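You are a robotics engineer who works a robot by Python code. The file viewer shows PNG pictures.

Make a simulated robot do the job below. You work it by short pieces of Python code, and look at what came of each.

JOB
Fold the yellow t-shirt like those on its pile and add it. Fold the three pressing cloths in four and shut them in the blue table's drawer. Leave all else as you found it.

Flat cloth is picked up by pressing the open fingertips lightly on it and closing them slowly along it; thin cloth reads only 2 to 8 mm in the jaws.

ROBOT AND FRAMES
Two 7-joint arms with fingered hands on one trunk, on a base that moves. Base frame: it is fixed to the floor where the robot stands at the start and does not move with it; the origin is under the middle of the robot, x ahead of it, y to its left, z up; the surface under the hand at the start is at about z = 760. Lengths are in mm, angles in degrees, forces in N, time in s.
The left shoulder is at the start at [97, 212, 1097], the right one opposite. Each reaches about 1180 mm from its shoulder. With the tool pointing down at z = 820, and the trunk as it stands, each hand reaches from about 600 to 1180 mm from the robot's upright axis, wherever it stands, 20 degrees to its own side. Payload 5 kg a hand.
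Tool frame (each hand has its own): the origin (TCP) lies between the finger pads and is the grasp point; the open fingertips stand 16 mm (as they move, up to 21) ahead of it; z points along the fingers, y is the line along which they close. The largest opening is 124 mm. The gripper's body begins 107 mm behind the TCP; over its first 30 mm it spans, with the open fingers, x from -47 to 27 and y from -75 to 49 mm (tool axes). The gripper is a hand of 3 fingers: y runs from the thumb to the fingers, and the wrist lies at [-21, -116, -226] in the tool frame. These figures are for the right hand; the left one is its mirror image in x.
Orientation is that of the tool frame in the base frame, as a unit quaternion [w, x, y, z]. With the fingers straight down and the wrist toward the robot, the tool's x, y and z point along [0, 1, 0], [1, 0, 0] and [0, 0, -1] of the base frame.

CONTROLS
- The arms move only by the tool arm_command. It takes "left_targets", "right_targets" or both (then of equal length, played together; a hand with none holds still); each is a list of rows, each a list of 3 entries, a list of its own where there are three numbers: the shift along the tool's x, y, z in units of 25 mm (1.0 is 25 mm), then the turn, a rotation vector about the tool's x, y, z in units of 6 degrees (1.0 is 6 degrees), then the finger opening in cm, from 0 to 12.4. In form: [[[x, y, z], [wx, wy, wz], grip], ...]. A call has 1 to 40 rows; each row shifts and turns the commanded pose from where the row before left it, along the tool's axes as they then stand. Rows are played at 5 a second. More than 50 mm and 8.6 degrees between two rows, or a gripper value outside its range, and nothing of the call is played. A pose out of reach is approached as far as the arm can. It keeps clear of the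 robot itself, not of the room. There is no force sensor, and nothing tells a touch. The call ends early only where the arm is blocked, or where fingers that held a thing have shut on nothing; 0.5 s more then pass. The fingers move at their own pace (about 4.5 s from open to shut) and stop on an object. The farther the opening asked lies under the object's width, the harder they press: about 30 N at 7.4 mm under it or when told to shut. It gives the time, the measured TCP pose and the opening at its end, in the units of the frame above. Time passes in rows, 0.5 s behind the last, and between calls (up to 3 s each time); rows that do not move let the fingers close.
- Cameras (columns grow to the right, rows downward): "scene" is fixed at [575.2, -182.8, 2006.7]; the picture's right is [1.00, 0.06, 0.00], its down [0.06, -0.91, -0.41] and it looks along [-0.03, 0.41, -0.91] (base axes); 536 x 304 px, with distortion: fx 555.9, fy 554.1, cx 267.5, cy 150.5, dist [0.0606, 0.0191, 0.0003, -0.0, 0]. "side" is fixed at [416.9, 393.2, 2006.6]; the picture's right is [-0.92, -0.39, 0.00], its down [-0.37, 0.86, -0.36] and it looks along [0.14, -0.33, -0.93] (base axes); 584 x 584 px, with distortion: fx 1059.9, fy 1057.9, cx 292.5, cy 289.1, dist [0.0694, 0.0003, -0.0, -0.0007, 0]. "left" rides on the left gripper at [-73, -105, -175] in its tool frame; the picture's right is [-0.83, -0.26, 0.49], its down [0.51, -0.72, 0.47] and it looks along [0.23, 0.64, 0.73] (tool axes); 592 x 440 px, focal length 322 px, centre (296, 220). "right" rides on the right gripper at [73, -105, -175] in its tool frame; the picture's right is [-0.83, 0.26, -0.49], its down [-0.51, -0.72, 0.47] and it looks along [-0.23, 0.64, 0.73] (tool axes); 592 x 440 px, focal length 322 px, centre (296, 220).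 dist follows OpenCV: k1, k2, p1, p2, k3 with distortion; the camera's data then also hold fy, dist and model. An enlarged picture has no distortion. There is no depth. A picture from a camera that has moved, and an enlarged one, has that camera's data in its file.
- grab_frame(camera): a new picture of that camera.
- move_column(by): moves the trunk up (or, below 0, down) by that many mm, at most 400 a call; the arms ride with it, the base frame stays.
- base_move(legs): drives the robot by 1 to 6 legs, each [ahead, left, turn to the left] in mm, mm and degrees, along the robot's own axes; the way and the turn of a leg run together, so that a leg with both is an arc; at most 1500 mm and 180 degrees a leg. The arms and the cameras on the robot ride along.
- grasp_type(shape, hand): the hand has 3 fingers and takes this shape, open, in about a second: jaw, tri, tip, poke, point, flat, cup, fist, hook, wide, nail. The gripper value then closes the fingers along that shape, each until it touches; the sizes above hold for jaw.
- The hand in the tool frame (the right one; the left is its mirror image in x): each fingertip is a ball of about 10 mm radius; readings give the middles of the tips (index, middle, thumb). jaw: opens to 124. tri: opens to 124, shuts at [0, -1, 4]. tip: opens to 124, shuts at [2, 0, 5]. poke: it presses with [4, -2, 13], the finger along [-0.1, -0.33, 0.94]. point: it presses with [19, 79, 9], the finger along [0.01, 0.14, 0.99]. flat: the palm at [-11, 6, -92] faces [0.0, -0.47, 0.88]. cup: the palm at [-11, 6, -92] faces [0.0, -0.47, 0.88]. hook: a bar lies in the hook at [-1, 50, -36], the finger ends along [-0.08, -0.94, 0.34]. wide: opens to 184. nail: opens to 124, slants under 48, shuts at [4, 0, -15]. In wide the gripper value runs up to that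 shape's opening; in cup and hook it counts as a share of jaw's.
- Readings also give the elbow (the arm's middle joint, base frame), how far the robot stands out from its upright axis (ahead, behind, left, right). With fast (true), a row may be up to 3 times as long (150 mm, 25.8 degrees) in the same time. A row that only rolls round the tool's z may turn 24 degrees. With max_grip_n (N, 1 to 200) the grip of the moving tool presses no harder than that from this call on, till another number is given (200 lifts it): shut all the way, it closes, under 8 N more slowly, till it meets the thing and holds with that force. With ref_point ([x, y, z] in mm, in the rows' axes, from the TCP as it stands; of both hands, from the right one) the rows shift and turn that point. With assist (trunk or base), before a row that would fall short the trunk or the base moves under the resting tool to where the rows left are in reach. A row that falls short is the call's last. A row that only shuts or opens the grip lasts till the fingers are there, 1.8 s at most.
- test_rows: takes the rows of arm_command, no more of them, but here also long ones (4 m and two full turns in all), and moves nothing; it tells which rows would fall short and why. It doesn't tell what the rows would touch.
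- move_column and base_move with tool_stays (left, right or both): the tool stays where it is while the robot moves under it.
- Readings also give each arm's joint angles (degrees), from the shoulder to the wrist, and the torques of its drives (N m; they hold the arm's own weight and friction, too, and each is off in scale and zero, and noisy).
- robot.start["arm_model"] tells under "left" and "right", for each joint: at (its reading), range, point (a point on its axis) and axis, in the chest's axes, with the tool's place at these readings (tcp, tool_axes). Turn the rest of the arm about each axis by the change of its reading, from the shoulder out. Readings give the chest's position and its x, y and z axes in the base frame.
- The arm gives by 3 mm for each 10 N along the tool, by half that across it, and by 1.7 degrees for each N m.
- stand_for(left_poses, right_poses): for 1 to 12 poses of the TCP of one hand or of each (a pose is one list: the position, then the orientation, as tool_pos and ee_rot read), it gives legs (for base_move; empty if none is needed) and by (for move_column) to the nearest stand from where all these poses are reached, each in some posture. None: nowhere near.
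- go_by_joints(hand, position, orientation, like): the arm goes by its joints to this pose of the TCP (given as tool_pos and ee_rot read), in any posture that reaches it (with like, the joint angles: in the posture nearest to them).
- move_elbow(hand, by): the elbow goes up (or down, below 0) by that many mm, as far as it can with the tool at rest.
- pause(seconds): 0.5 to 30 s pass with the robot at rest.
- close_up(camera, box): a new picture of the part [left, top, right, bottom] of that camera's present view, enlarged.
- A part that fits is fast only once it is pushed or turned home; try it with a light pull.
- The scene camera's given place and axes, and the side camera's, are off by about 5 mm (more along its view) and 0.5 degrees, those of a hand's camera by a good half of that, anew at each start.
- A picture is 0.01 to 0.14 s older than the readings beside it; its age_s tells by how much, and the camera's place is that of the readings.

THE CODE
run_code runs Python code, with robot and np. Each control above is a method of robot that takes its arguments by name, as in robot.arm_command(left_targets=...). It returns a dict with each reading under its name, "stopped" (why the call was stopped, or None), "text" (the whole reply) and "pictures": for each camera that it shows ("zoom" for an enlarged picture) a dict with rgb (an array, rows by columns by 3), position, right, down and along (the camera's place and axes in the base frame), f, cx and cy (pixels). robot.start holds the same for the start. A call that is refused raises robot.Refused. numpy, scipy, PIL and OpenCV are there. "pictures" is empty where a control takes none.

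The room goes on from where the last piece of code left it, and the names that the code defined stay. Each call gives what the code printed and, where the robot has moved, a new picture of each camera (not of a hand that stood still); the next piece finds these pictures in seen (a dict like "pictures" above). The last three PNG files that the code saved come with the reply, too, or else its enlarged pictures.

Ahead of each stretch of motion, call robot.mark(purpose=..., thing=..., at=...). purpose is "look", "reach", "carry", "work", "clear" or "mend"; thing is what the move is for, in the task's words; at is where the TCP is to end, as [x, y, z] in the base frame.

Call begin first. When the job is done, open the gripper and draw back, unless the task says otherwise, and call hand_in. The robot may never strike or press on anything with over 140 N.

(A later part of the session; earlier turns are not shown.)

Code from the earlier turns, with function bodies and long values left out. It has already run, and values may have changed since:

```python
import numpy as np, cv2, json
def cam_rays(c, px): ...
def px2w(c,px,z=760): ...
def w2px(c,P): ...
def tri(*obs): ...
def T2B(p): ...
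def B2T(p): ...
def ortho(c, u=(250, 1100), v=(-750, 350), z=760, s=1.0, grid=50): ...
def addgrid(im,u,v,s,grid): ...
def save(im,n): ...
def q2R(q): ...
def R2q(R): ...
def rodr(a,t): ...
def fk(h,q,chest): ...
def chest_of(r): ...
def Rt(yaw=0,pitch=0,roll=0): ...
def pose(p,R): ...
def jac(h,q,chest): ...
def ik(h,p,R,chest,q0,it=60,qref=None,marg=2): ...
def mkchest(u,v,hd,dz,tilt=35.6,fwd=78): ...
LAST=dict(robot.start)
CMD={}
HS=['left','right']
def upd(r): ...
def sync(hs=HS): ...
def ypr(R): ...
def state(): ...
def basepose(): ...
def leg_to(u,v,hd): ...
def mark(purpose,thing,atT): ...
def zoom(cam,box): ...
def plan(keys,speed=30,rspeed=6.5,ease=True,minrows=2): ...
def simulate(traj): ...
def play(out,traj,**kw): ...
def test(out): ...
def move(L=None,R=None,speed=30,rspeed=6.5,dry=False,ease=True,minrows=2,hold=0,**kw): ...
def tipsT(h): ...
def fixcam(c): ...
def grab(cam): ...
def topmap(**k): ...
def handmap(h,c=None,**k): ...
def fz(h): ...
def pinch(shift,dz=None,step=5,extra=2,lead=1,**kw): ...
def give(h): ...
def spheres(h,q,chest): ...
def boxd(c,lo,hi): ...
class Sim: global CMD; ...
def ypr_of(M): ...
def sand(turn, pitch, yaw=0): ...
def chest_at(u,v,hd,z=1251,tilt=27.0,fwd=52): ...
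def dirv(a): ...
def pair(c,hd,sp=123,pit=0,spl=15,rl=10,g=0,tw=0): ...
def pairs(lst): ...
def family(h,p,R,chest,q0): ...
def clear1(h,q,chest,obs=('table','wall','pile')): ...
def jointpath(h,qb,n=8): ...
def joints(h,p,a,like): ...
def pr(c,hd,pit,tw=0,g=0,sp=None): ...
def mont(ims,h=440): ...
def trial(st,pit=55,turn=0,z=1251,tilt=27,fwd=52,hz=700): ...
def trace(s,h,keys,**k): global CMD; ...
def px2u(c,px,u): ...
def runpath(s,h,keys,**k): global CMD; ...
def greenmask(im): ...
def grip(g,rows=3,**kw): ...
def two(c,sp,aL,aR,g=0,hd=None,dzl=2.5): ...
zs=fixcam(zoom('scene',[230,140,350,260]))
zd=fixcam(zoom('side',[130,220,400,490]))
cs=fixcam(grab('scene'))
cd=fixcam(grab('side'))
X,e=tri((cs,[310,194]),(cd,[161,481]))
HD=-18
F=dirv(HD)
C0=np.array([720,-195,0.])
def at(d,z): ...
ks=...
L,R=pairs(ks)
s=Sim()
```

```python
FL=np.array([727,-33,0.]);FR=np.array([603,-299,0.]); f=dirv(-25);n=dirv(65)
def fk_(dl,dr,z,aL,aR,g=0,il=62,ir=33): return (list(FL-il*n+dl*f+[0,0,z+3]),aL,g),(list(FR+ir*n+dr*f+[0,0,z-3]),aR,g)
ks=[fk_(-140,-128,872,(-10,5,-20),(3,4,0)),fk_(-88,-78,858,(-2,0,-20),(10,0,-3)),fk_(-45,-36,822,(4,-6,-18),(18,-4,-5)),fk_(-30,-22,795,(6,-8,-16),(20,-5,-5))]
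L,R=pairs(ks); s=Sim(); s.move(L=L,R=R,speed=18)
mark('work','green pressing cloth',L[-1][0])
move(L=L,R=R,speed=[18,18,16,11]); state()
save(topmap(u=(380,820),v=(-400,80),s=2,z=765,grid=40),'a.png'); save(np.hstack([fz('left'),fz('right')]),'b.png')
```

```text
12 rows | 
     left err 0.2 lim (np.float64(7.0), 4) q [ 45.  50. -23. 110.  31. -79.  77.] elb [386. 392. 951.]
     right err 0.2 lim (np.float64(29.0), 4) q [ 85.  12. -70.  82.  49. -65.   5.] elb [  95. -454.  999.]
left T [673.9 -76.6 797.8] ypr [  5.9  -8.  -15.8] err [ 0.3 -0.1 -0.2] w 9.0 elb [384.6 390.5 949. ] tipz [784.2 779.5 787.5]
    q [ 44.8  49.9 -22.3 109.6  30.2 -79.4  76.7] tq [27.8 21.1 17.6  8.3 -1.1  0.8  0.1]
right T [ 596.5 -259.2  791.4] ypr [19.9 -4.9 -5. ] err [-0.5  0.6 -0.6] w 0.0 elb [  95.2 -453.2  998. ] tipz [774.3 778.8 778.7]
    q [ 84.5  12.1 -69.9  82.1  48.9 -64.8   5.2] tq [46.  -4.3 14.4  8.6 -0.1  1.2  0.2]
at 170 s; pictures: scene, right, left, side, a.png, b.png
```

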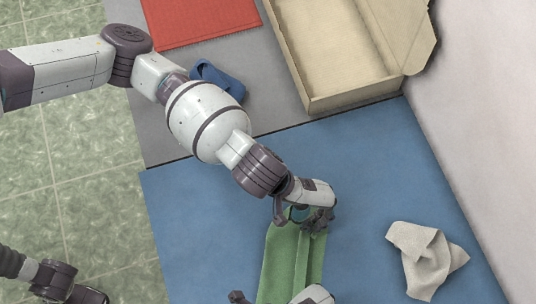

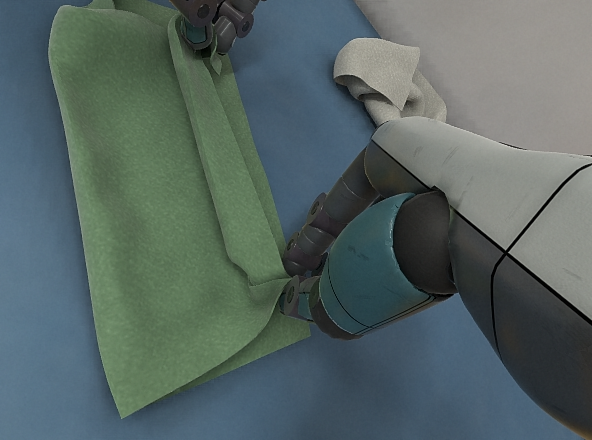

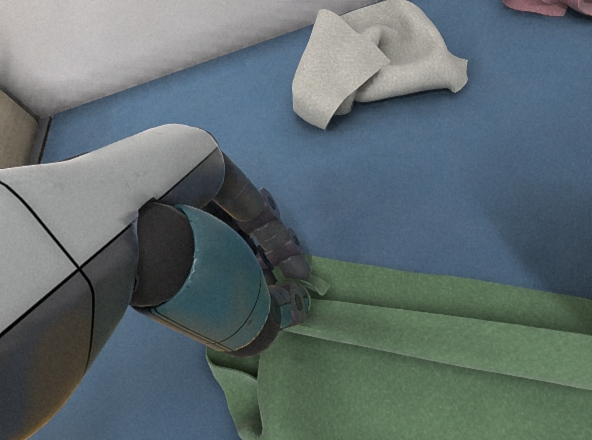

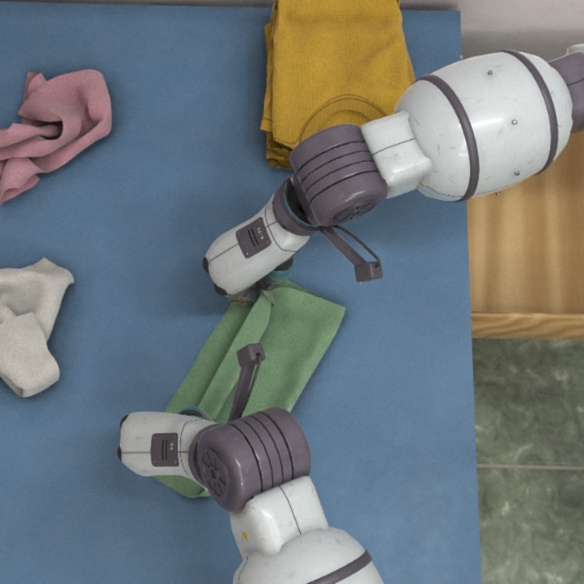

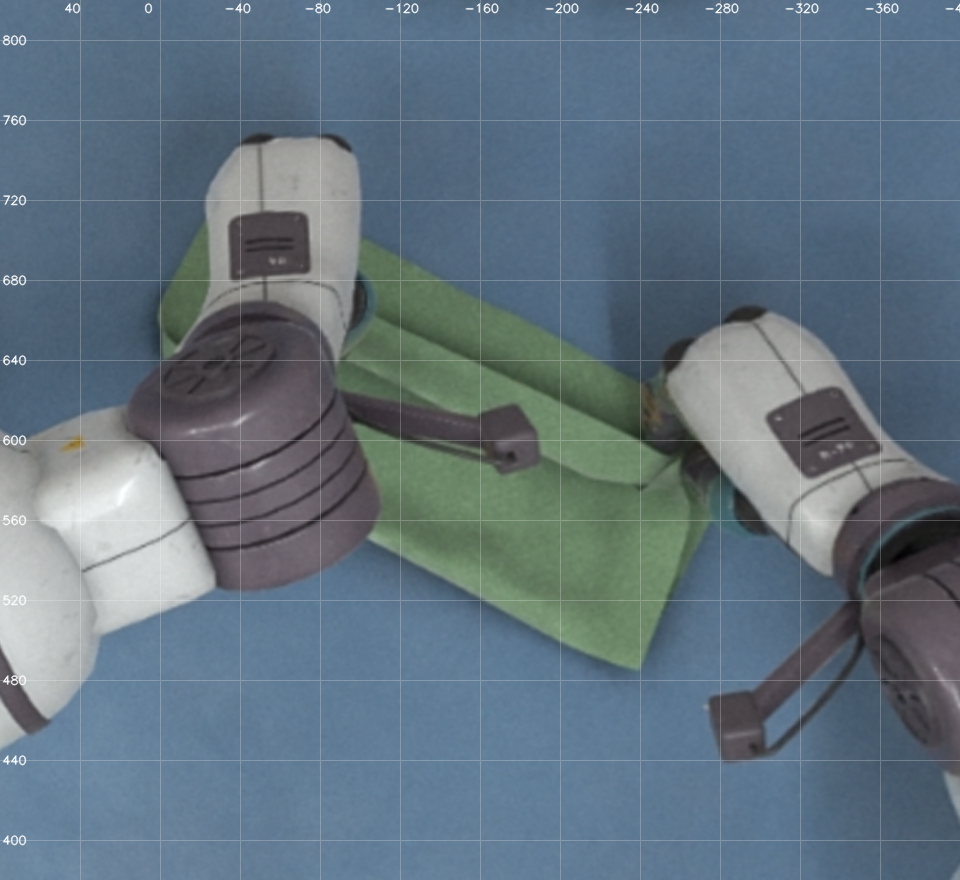

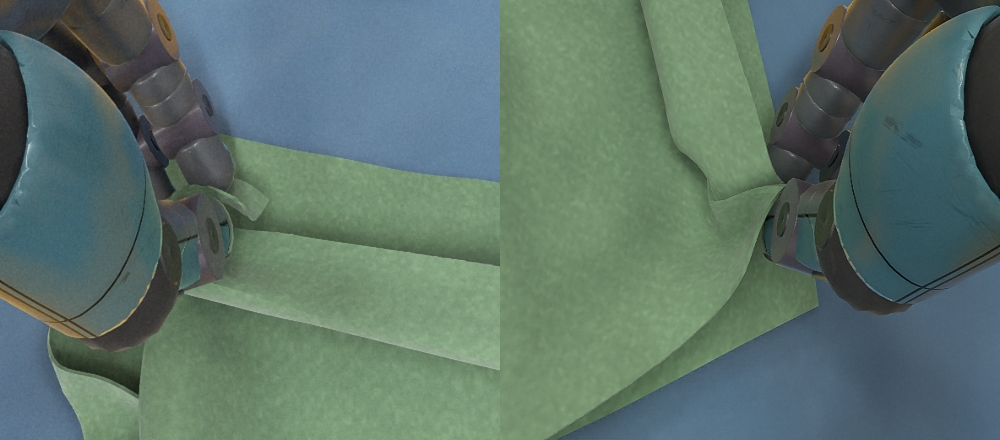

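```python
mark('clear','green pressing cloth',[640,-20,900])
ks=[fk_(-28,-20,799,(6,-4,-12),(20,-3,-3),g=30,il=58,ir=31),fk_(-22,-18,806,(4,0,-8),(20,0,0),g=40,il=45,ir=24),fk_(-30,-30,850,(-5,3,0),(12,3,0),g=40,il=20,ir=10),fk_(-110,-120,900,(-25,8,0),(-5,8,0),g=40,il=0,ir=0)]
L,R=pairs(ks); move(L=L,R=R,speed=[1.5,6,22,28]); state()
save(topmap(u=(380,820),v=(-400,80),s=2,z=765,grid=40),'a.png')
```

```text
left T [628.   13.  902.6] ypr [-25.2   8.1   0.2] err [ 0.7 -0.5 -0.4] w 39.3 elb [ 384.7  520.7 1121. ] tipz [892.  891.5 885.5]
    q [ 34.6  75.9 -19.3 128.4  33.1 -65.4  62.5] tq [19.5 25.9 19.1  5.1 -0.9  0.9  0.2]
right T [ 493.6 -248.4  896.5] ypr [-5.1  8.3  0. ] err [-0.6 -0.1 -0.5] w 39.6 elb [  -1.1 -494.7  962.8] tipz [885.5 885.6 878.9]
    q [ 76.7  23.1 -62.6 114.1  28.  -76.8  41.6] tq [39.3 -2.1 14.   7.6 -0.6  1.5  0.1]
at 174 s; pictures: scene, right, left, side, a.png
```

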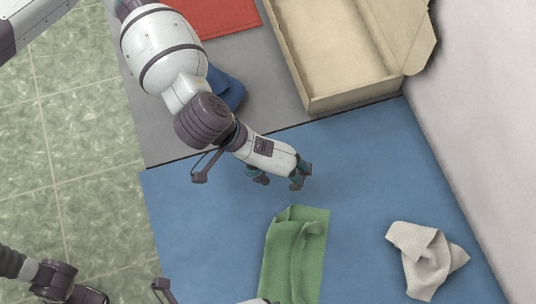

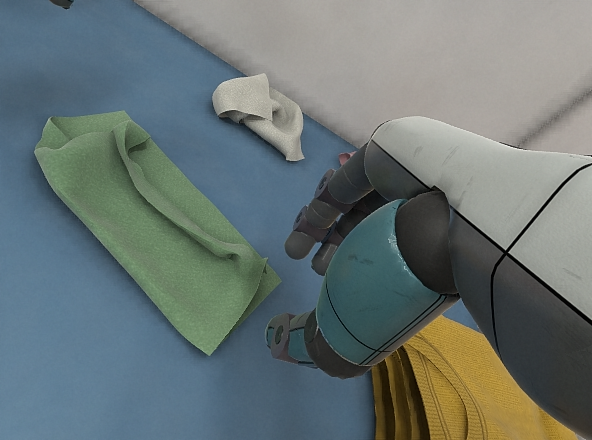

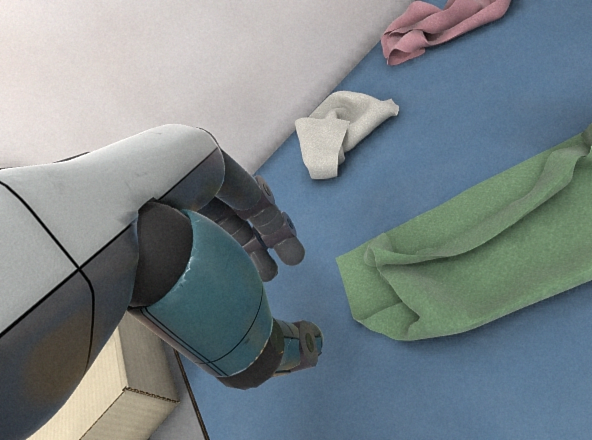

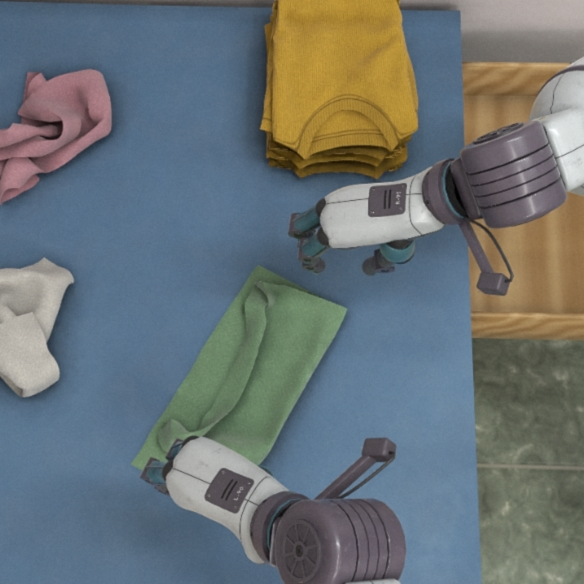

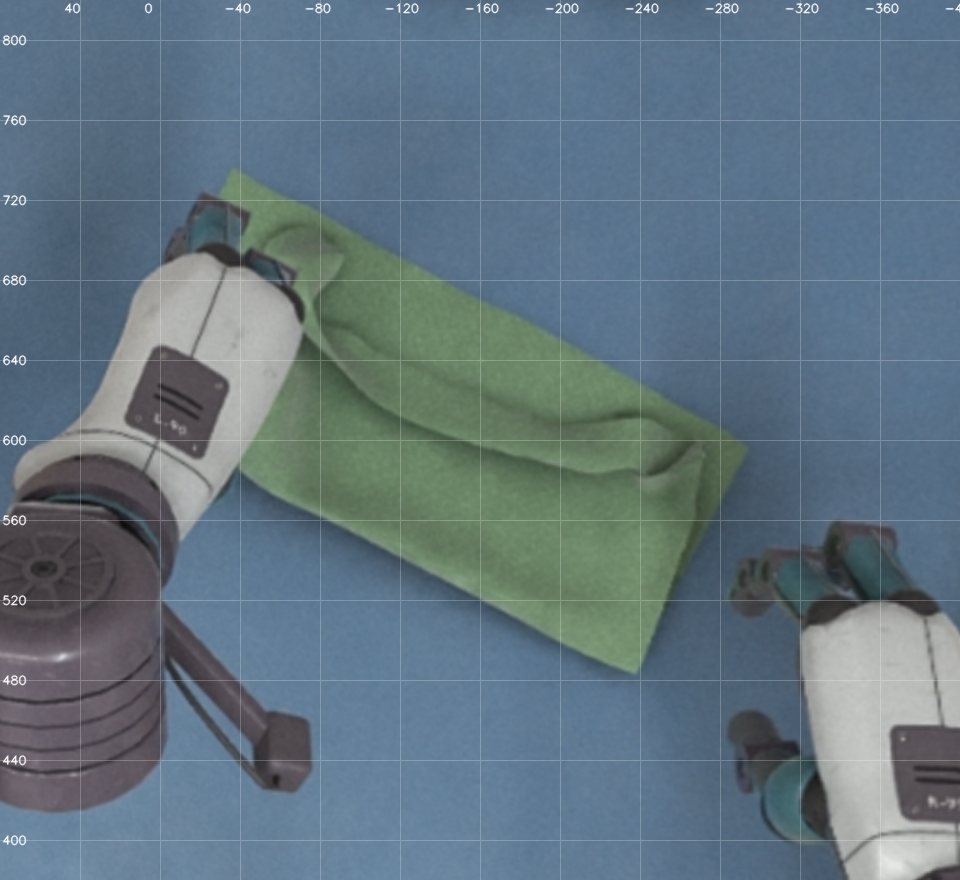

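```python
za=zoom('right',[20,90,300,370]); zb=zoom('left',[320,170,560,350]); zc=zoom('scene',[240,195,350,304])
save(cv2.resize(za['rgb'],None,fx=2,fy=2,interpolation=cv2.INTER_CUBIC),'a.png'); save(cv2.resize(zb['rgb'],None,fx=2,fy=2,interpolation=cv2.INTER_CUBIC),'b.png')
save(ortho(fixcam(zc),u=(520,780),v=(-220,60),s=3.2,z=770,grid=20),'c.png')
```

```text
at 174 s; pictures: a.png, b.png, c.png
```

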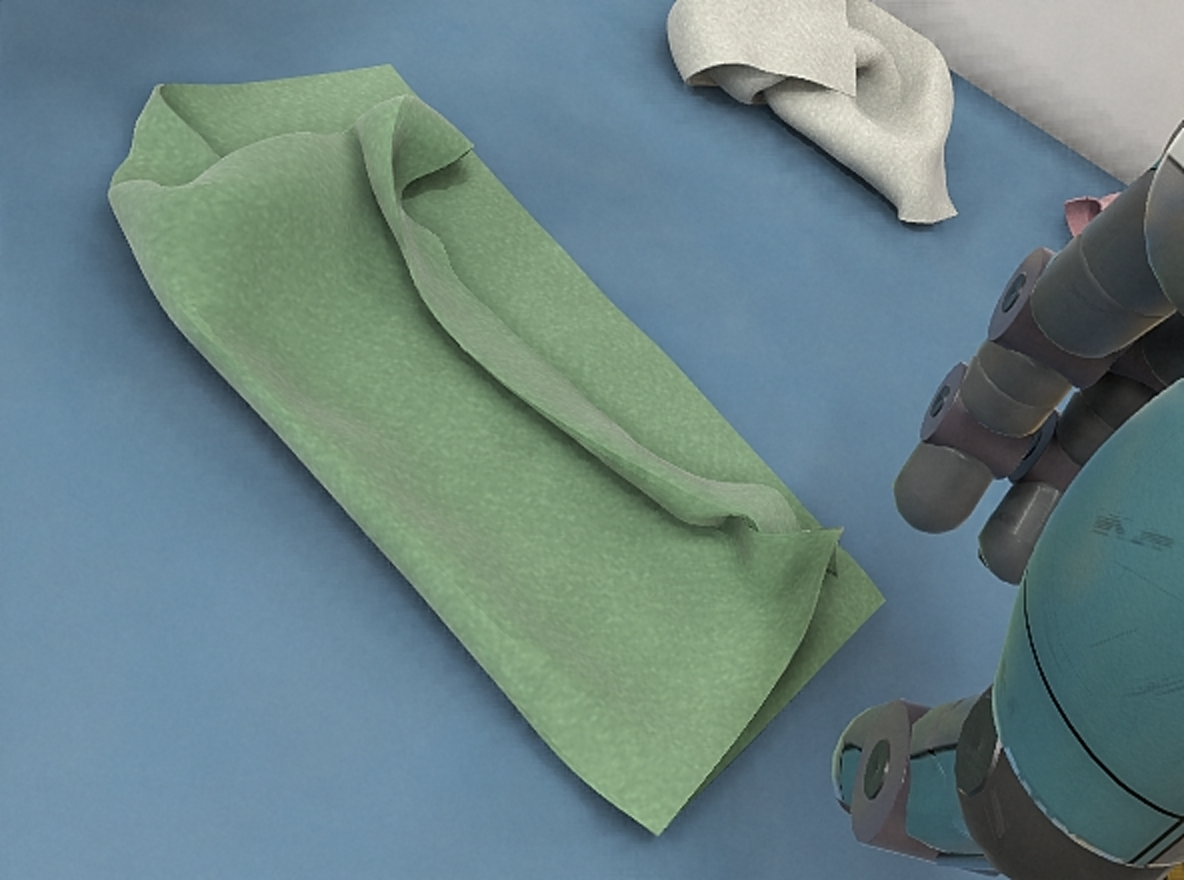

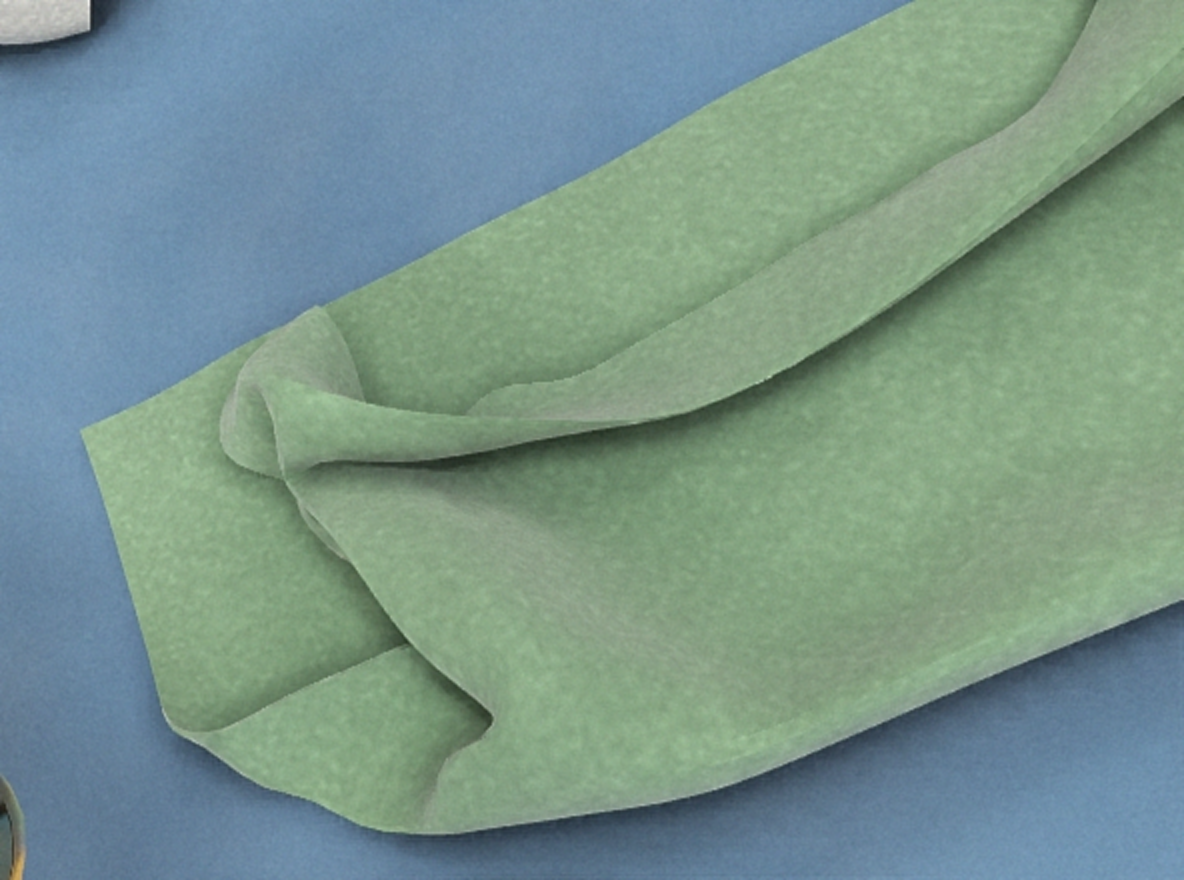

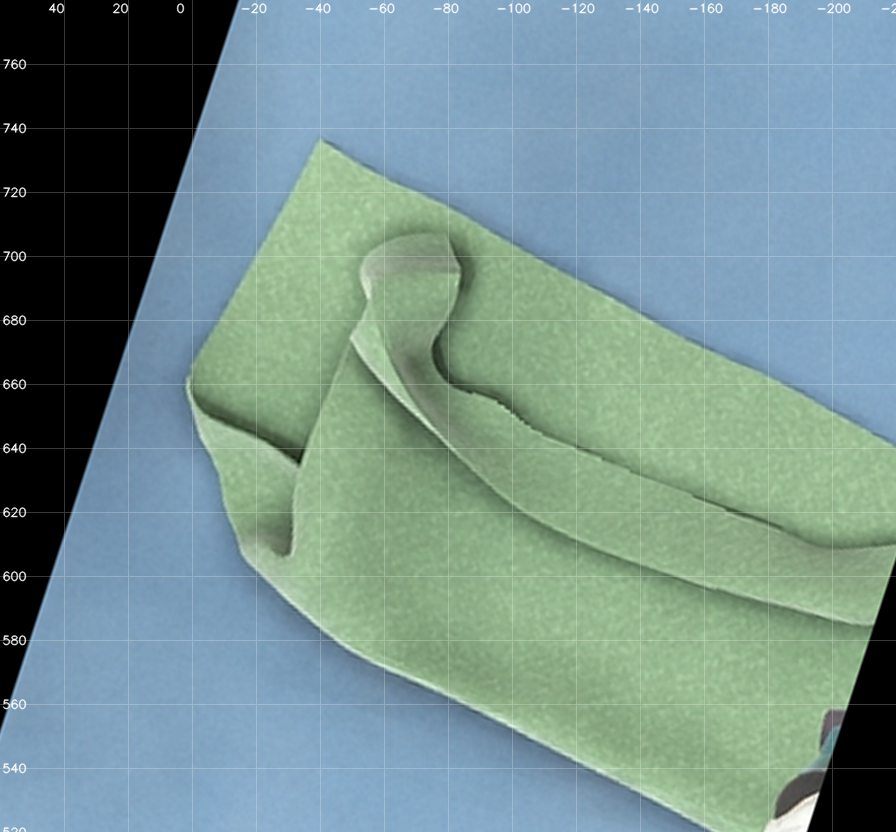

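```python
cl=grab('left');cr=grab('right')
print(B2T(px2w(zb,[[40.5,216]],765)),B2T(px2w(za,[[442.5,300],[195,33]],760)))
FL=np.array([736,-39,0.]);FR=np.array([596,-293,0.]); n=(FL-FR)/np.linalg.norm(FL-FR); f=np.array([n[1],-n[0],0]); HD=np.degrees(np.arctan2(f[1],f[0])); print(HD,np.linalg.norm(FL-FR))
def cp(d,z,g,il=12,ir=12,pit=0,dr=None,yl=0,yr=0,roll=0):
    dr=d if dr is None else dr
    return (list(FL-il*n+d*f+[0,0,z+3]),(HD+yl,pit,-roll),g),(list(FR+ir*n+dr*f+[0,0,z-3]),(HD+yr,pit,roll),g)
mark('mend','green pressing cloth',list(FL-12*n-29*f+[0,0,800]))
L,R=pairs([cp(-30,850,30,dr=20),cp(-29,803,30,dr=38)]); move(L=L,R=R,speed=[28,16]); state()
save(np.hstack([handmap('left',z=765,half=90,s=3),handmap('right',z=760,half=90,s=3)]),'b.png')
```

```text
[[735.3 -35.2 765. ]] [[ 596.7 -295.9  760. ]
 [ 737.6  -37.5  760. ]]
-28.86272343828215 290.02758489495443
left T [705.5 -35.8 805.7] ypr [-28.9   0.1   0.1] err [ 0.7 -0.3 -0.3] w 28.2 elb [ 410.7  431.7 1017. ] tipz [791.4 790.9 791.6]
    q [ 49.1  60.1 -29.7 107.3  38.2 -65.2  42.5] tq [27.  22.8 18.9  6.8 -0.8  1.1  0.1]
right T [ 634.8 -300.2  799.3] ypr [-28.9  -0.2  -0.1] err [-0.3  0.6 -0.7] w 29.4 elb [ 109.4 -407.2  963.9] tipz [784.7 784.1 785.5]
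    q [ 79.7   6.4 -62.7  79.6  20.  -77.8  51.9] tq [45.7 -7.5 13.   9.2 -0.7  1.2  0.1]
at 176 s; pictures: scene, right, left, side, b.png
```

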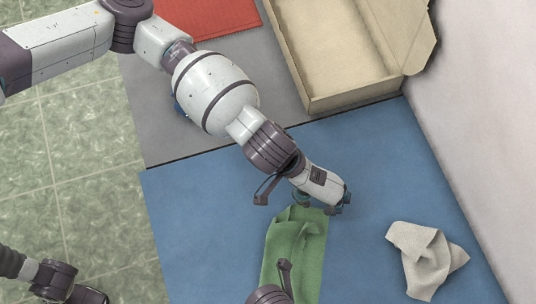

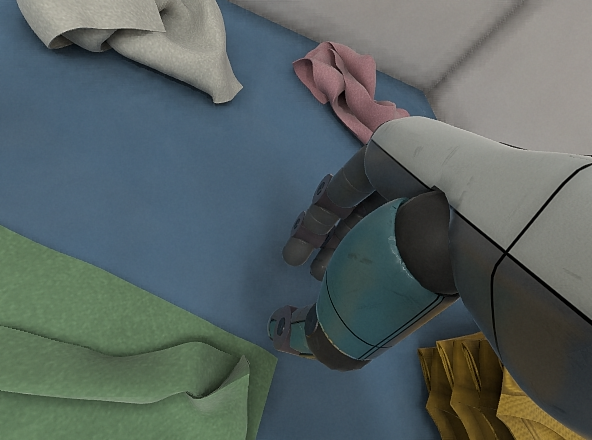

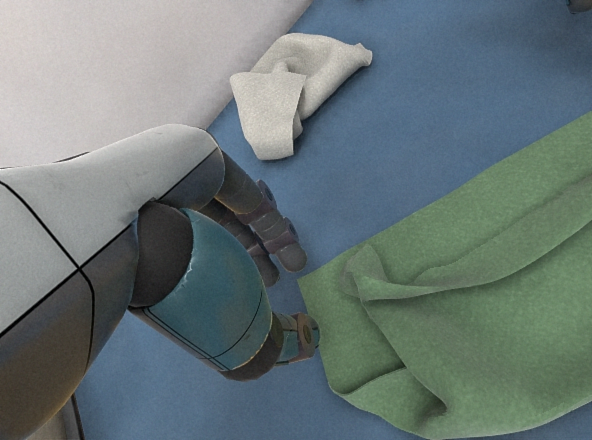

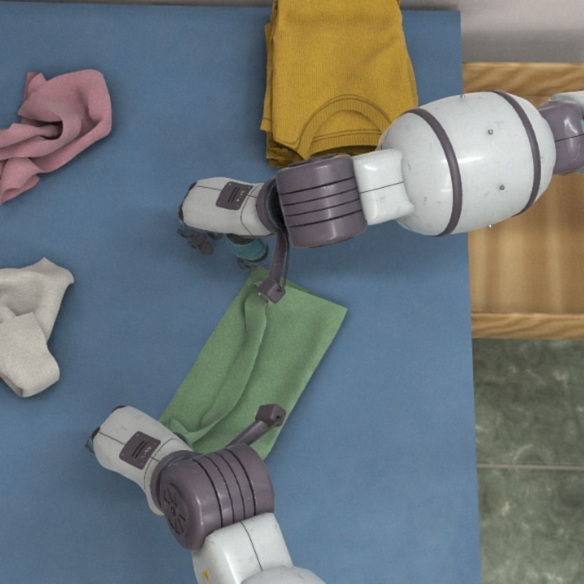

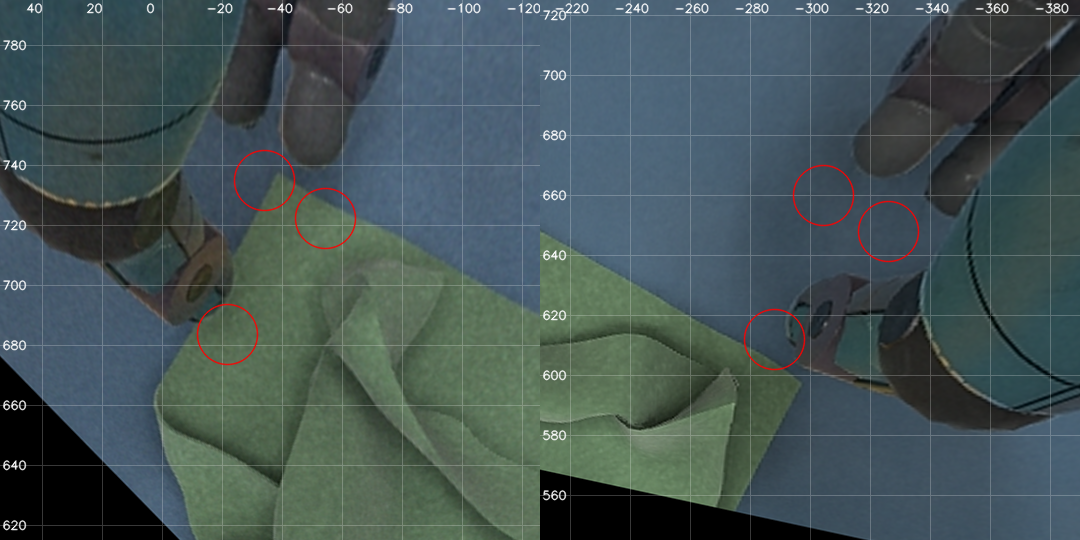

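```python
mark('mend','green pressing cloth',list(FL-12*n-29*f+[0,0,780]))
L,R=pairs([cp(-29,787,30,dr=34,ir=16),cp(-29,783,30,dr=15,ir=16),cp(-29,782,30,dr=-29,ir=12),cp(-29,776.5,30,dr=-29,ir=11)]); move(L=L,R=R,speed=[10,10,12,4]); state()
save(np.hstack([fz('left'),fz('right')]),'b.png')
```

```text
left T [705.5 -35.5 779.6] ypr [-28.9   0.1   0.1] err [0.7 0.  0.1] w 28.2 elb [ 404.7  429.8 1006.9] tipz [765.3 764.8 765.5]
    q [ 47.6  59.  -30.3 105.6  36.4 -63.   42.5] tq [26.7 23.6 19.6  7.1 -0.7  1.2  0.2]
right T [ 575.1 -268.6  773.7] ypr [-28.9  -0.2  -0. ] err [-0.8  0.8  0.2] w 29.7 elb [  67.4 -417.5  933.9] tipz [759.1 758.5 759.9]
    q [ 74.9  10.5 -65.2  90.1  16.9 -81.1  56.6] tq [41.2 -7.2 11.7  8.7 -0.7  1.1  0.1]
at 179 s; pictures: scene, right, left, side, b.png
```

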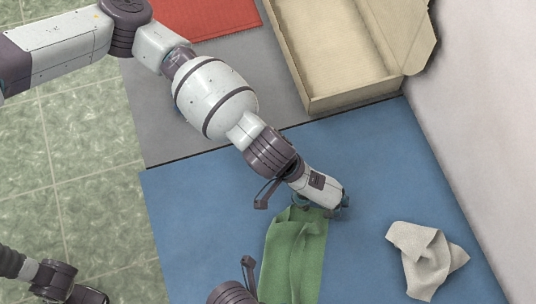

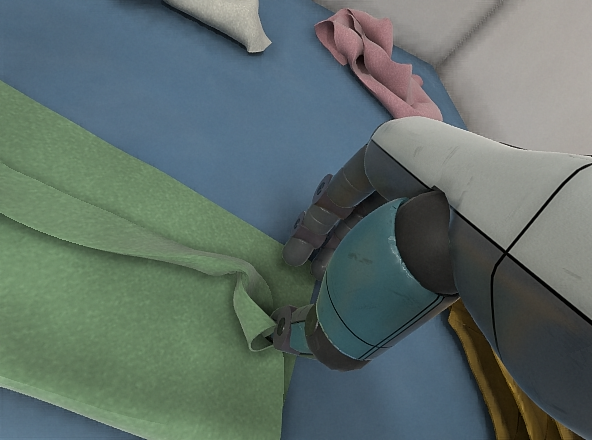

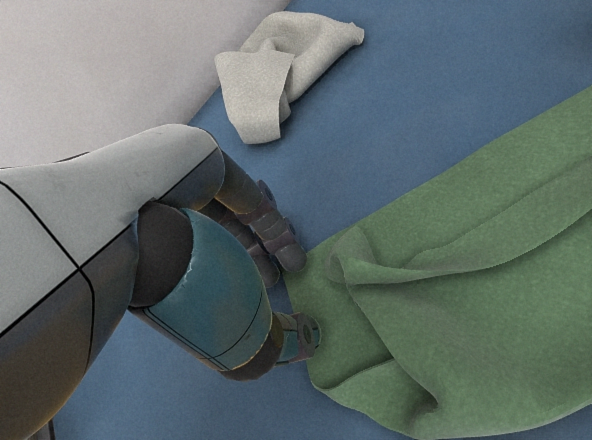

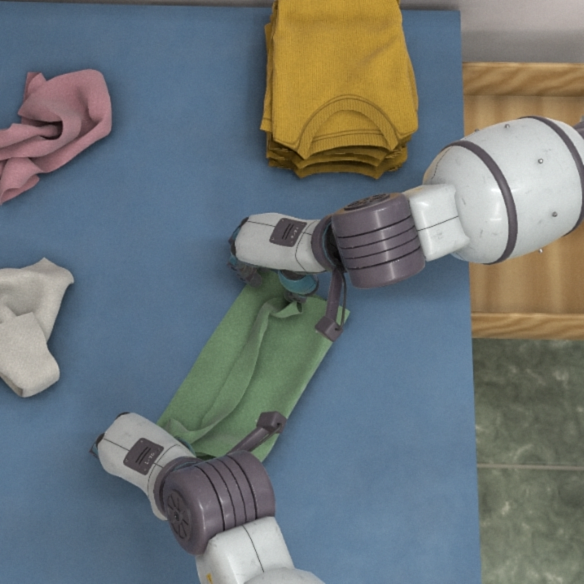

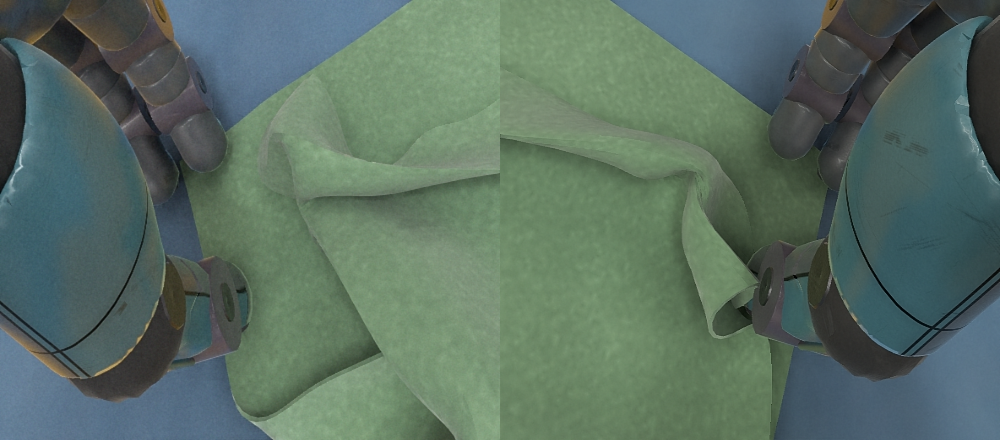

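```python
mark('mend','green pressing cloth',list(FL-12*n-43*f+[0,0,778]))
pinch({'left':-14,'right':-14},dz={'left':2.2,'right':1.8},max_grip_n=14,step=4); state(); print(LAST['left_fingertips'],LAST['right_fingertips'])
save(np.hstack([fz('left'),fz('right')]),'b.png')
```

```text
STOPPED stopped in row 12 (left hand): the held thing left the tool; the commanded pose is now the measured one
clock: 182.6
left_tool_pos: [655.6, 228.9, 777.5]
left_ee_rot: [0.0, 0.75, 0.662, 0.001]
left_width: 0.0
left_shape: jaw
left_fingertips: [[-8.9, 4.4, 5.4], [15.8, 3.3, 5.7], [1.0, -7.7, 5.0]]
left_joint angles: [45.8, 60.0, -29.8, 107.5, 35.9, -62.8, 43.9]
left_joint torques: [25.95, 23.37, 18.49, 6.01, -0.54, 0.74, 0.24]
left_elbow: [209.0, 556.0, 1011.2]
right_tool_pos: [620.9, -35.9, 771.6]
right_ee_rot: [0.0, 0.749, 0.662, -0.001]
right_width: 3.6
right_shape: jaw
right_fingertips: [[7.7, 7.9, 3.9], [-14.7, 8.0, 3.2], [0.5, -4.4, 1.2]]
right_joint angles: [73.9, 11.2, -65.3, 92.1, 16.2, -
STOPPED: stopped in row 12 (left hand): the held thing left the tool; the commanded pose is now the measured one
left T [693.8 -29.7 777.5] ypr [-28.8   0.1   0.1] err [0. 0. 0.] w 0.0 elb [ 399.8  439.3 1011.2] tipz [762.1 761.8 762.5]
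    q [ 45.8  60.  -29.8 107.5  35.9 -62.8  43.9] tq [25.9 23.4 18.5  6.  -0.5  0.7  0.2]
right T [ 563.6 -262.9  771.6] ypr [-28.8  -0.1  -0.1] err [0. 0. 0.] w 3.6 elb [  59.5 -418.7  928.1] tipz [757.7 758.4 760.4]
    q [ 73.9  11.2 -65.3  92.1  16.2 -82.   57.2] tq [41.1 -7.3 12.4  9.9 -0.7  0.9  0.1]
[[-8.9, 4.4, 5.4], [15.8, 3.3, 5.7], [1.0, -7.7, 5.0]] [[7.7, 7.9, 3.9], [-14.7, 8.0, 3.2], [0.5, -4.4, 1.2]]
at 183 s; pictures: scene, right, left, side, b.png
```

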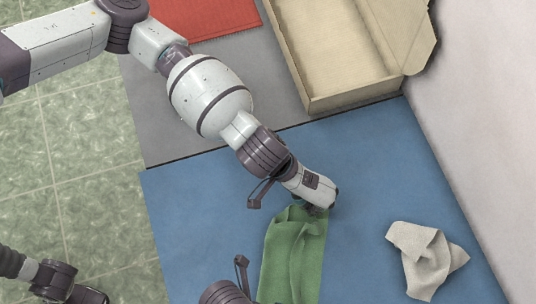

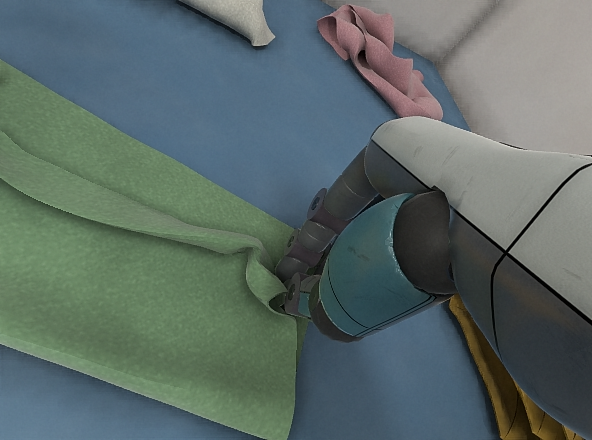

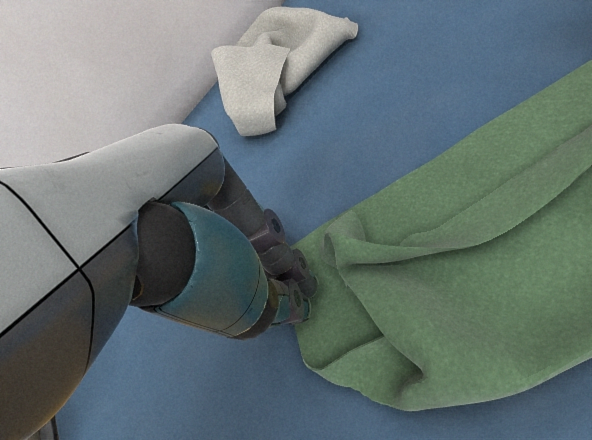

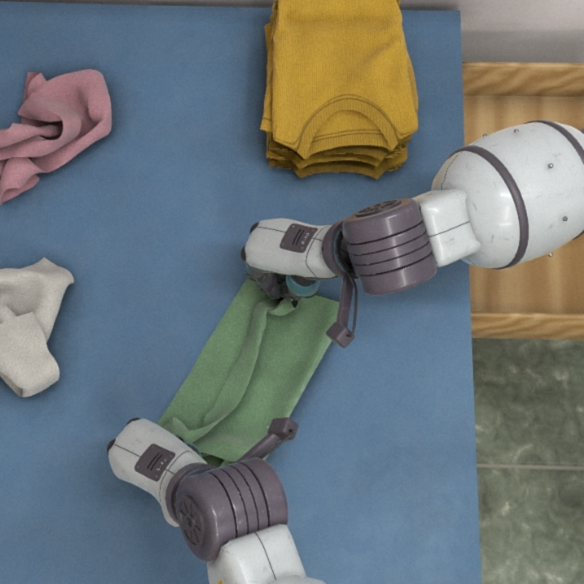

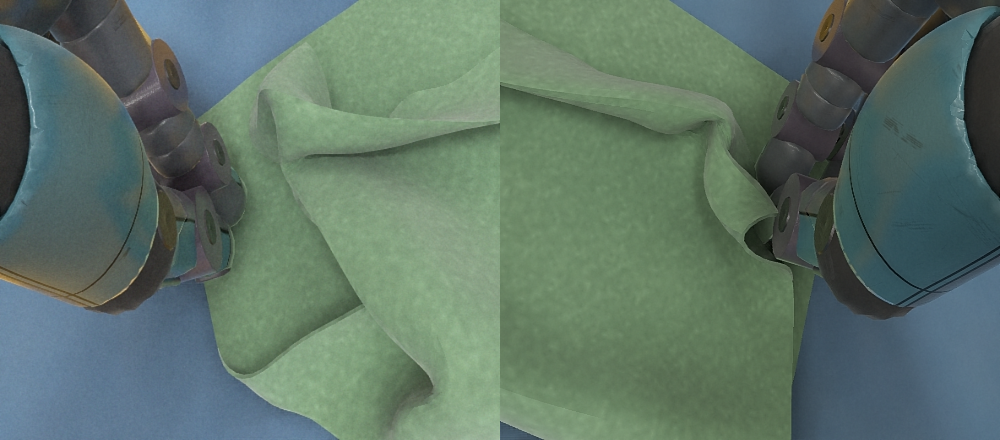

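```python
for h in HS: CMD[h][2]=0
save(np.hstack([handmap('left',z=762,half=80,s=3.2),handmap('right',z=760,half=80,s=3.2)]),'a.png')
save(mont([zoom('right',[240,230,340,340])['rgb'],zoom('side',[220,240,320,340])['rgb']],520),'b.png')
```

```text
at 185 s; pictures: a.png, b.png
```

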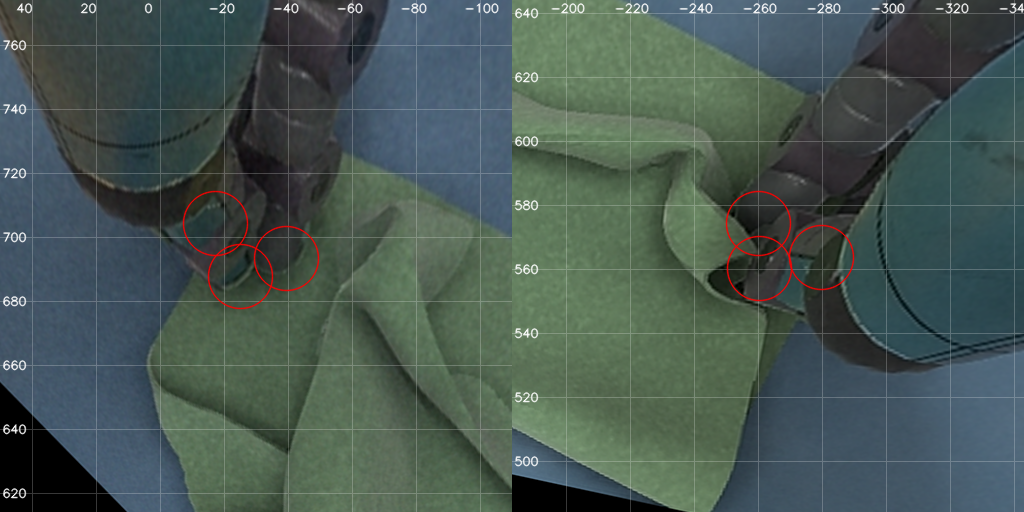

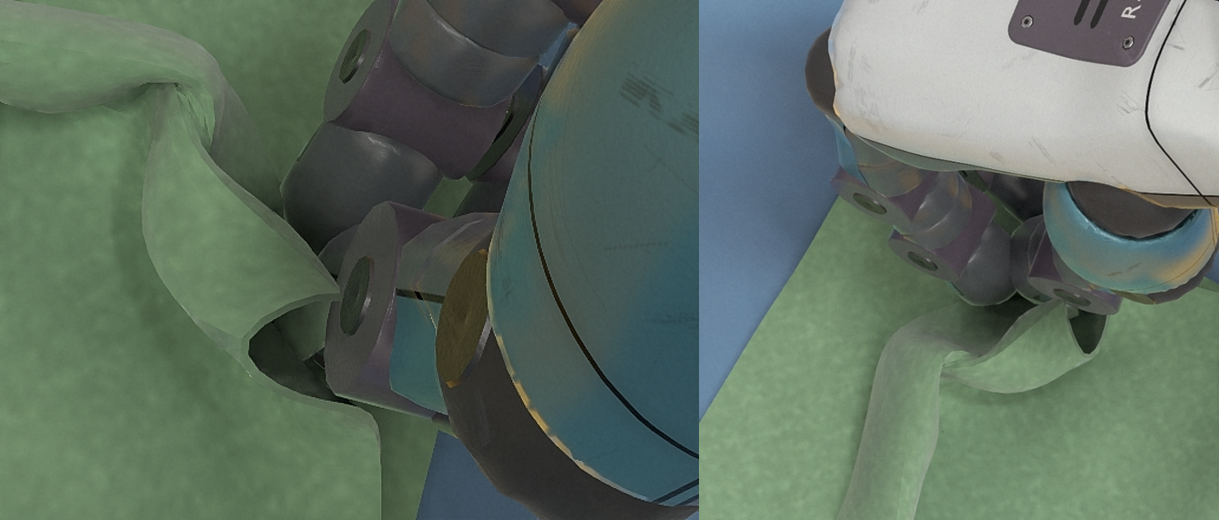

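```python
def press(hs,target=2.8,maxsteps=3):
    """go down till the arm gives by about target mm"""
    for i in range(maxsteps):
        d={h:target-give(h) for h in hs}
        print('  give',{h:round(give(h),1) for h in hs})
        if all(abs(x)<0.9 for x in d.values()): break
        out={};traj={}
        for h in hs:
            p,R,g=CMD[h]; dv=np.array([0,0,-float(np.clip(d[h],-5,4))]); out[h]=[[[float(x) for x in R.T@dv/25],[0,0,0],g]]; traj[h]=[(p+dv,R,g)]
        play(out,traj)
mark('mend','green pressing cloth',list(FL-13*n-31*f+[0,0,774]))
L,R=pairs([cp(-37,779,36,il=13,ir=12,dr=-35),cp(-32,779,36,il=13,ir=12,dr=-29),cp(-32,772,36,il=13,ir=12,dr=-29)]); R[-1][0][2]=768.5; L[-1][0][2]=773.5
move(L=L,R=R,speed=[2,1.5,5]); state()
press(HS); state()
save(np.hstack([fz('left'),fz('right')]),'b.png')
```

```text
left T [700.8 -35.5 776.9] ypr [-28.9  -0.    0.2] err [-0.9 -0.6  3.4] w 34.8 elb [ 403.7  430.2 1005.9] tipz [761.6 761.3 763.4]
    q [ 47.1  58.8 -30.1 105.9  36.1 -63.1  42.7] tq [24.1 21.2 15.2  5.  -0.4  0.6 -0. ]
right T [ 576.  -267.8  772.2] ypr [-28.8  -0.2  -0. ] err [-0.4  0.7  3.7] w 36.3 elb [  67.6 -414.4  932. ] tipz [758.  757.5 758.6]
    q [ 74.5  10.1 -64.8  89.6  16.7 -80.9  56.2] tq [37.8 -6.4 10.   7.5 -0.4  0.7  0.1]
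  give {'left': np.float64(3.4), 'right': np.float64(3.7)}
  give {'left': np.float64(1.7), 'right': np.float64(3.0)}
  give {'left': np.float64(3.3), 'right': np.float64(2.2)}
left T [701.8 -35.4 776.3] ypr [-28.9   0.3   0. ] err [ 0.1 -0.5  3.3] w 28.2 elb [ 402.9  430.4 1005. ] tipz [762.5 761.6 763.2]
    q [ 46.9  58.9 -30.  105.9  35.9 -62.7  42.8] tq [23.1 22.7 16.1  5.5 -0.5  0.4  0.2]
right T [ 575.9 -267.8  771.8] ypr [-28.8  -0.2  -0. ] err [-0.5  0.7  2.2] w 38.4 elb [  67.6 -414.3  930.9] tipz [757.6 757.1 758.3]
    q [ 74.5  10.2 -64.8  89.7  16.7 -81.   56.2] tq [39.1 -5.9 11.2  8.8 -0.7  1.3  0.1]
at 190 s; pictures: scene, right, left, side, b.png
```

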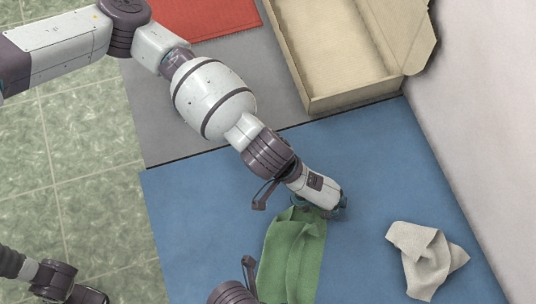

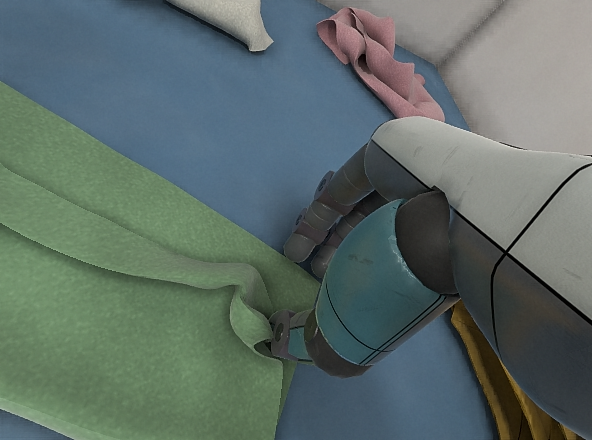

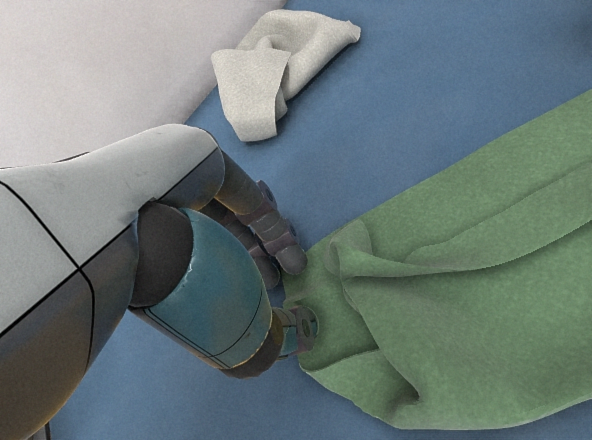

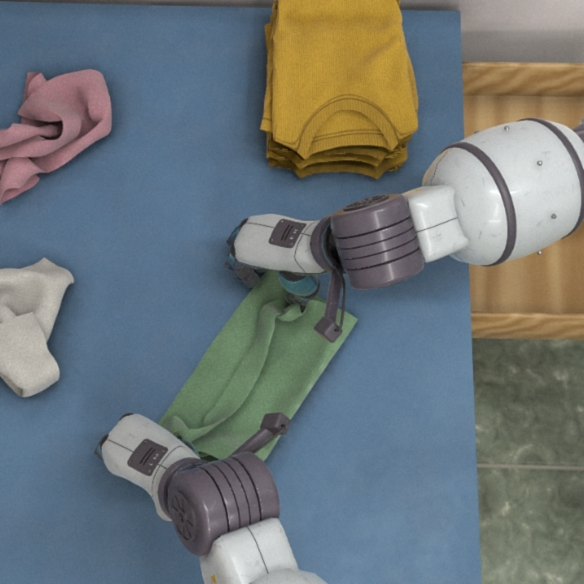

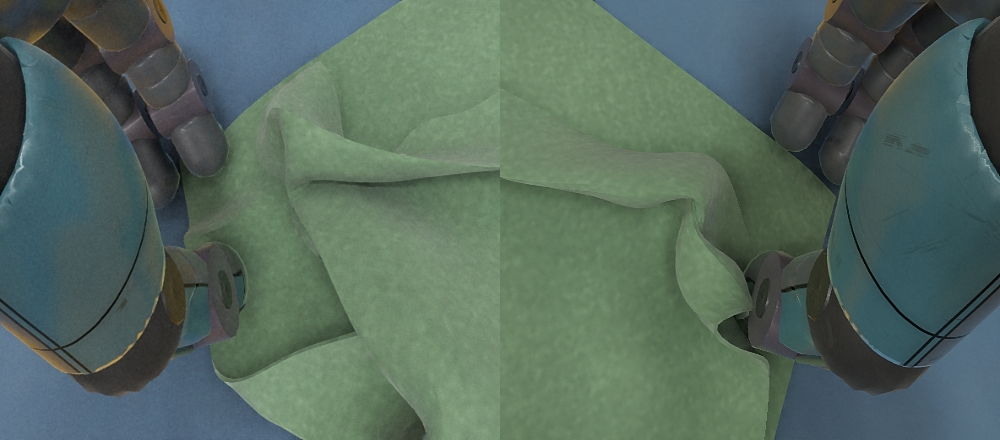

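```python
CMD['left'][2]=3.0
pinch({'left':-13,'right':-18},dz={'left':-0.3,'right':0.6},max_grip_n=18,step=4); state(); print(LAST['left_fingertips'],LAST['right_fingertips'])
save(np.hstack([fz('left'),fz('right')]),'b.png')
```

```text
left T [690.6 -29.1 776.5] ypr [-28.9   0.4  -0.1] err [ 0.3 -0.4  3.2] w 5.4 elb [ 398.6  441.  1010.2] tipz [761.5 765.  765.6]
    q [ 45.1  60.  -29.4 107.8  35.5 -62.5  44.2] tq [21.9 22.2 15.8  7.  -0.2  0.4  0.1]
right T [ 560.3 -259.2  771.1] ypr [-28.8   0.2   0. ] err [-0.4  0.6  2.1] w 5.1 elb [  56.4 -415.4  924. ] tipz [757.2 758.3 760.3]
    q [ 73.2  11.1 -64.9  92.7  15.5 -82.3  57.1] tq [38.3 -5.8 10.9  8.  -0.4  0.7  0.1]
[[-9.4, 11.1, 5.1], [15.1, 6.6, 1.5], [-0.3, -5.8, 0.9]] [[9.3, 10.9, 3.9], [-15.4, 6.2, 2.8], [1.4, -5.0, 0.8]]
at 193 s; pictures: scene, right, left, side, b.png
```

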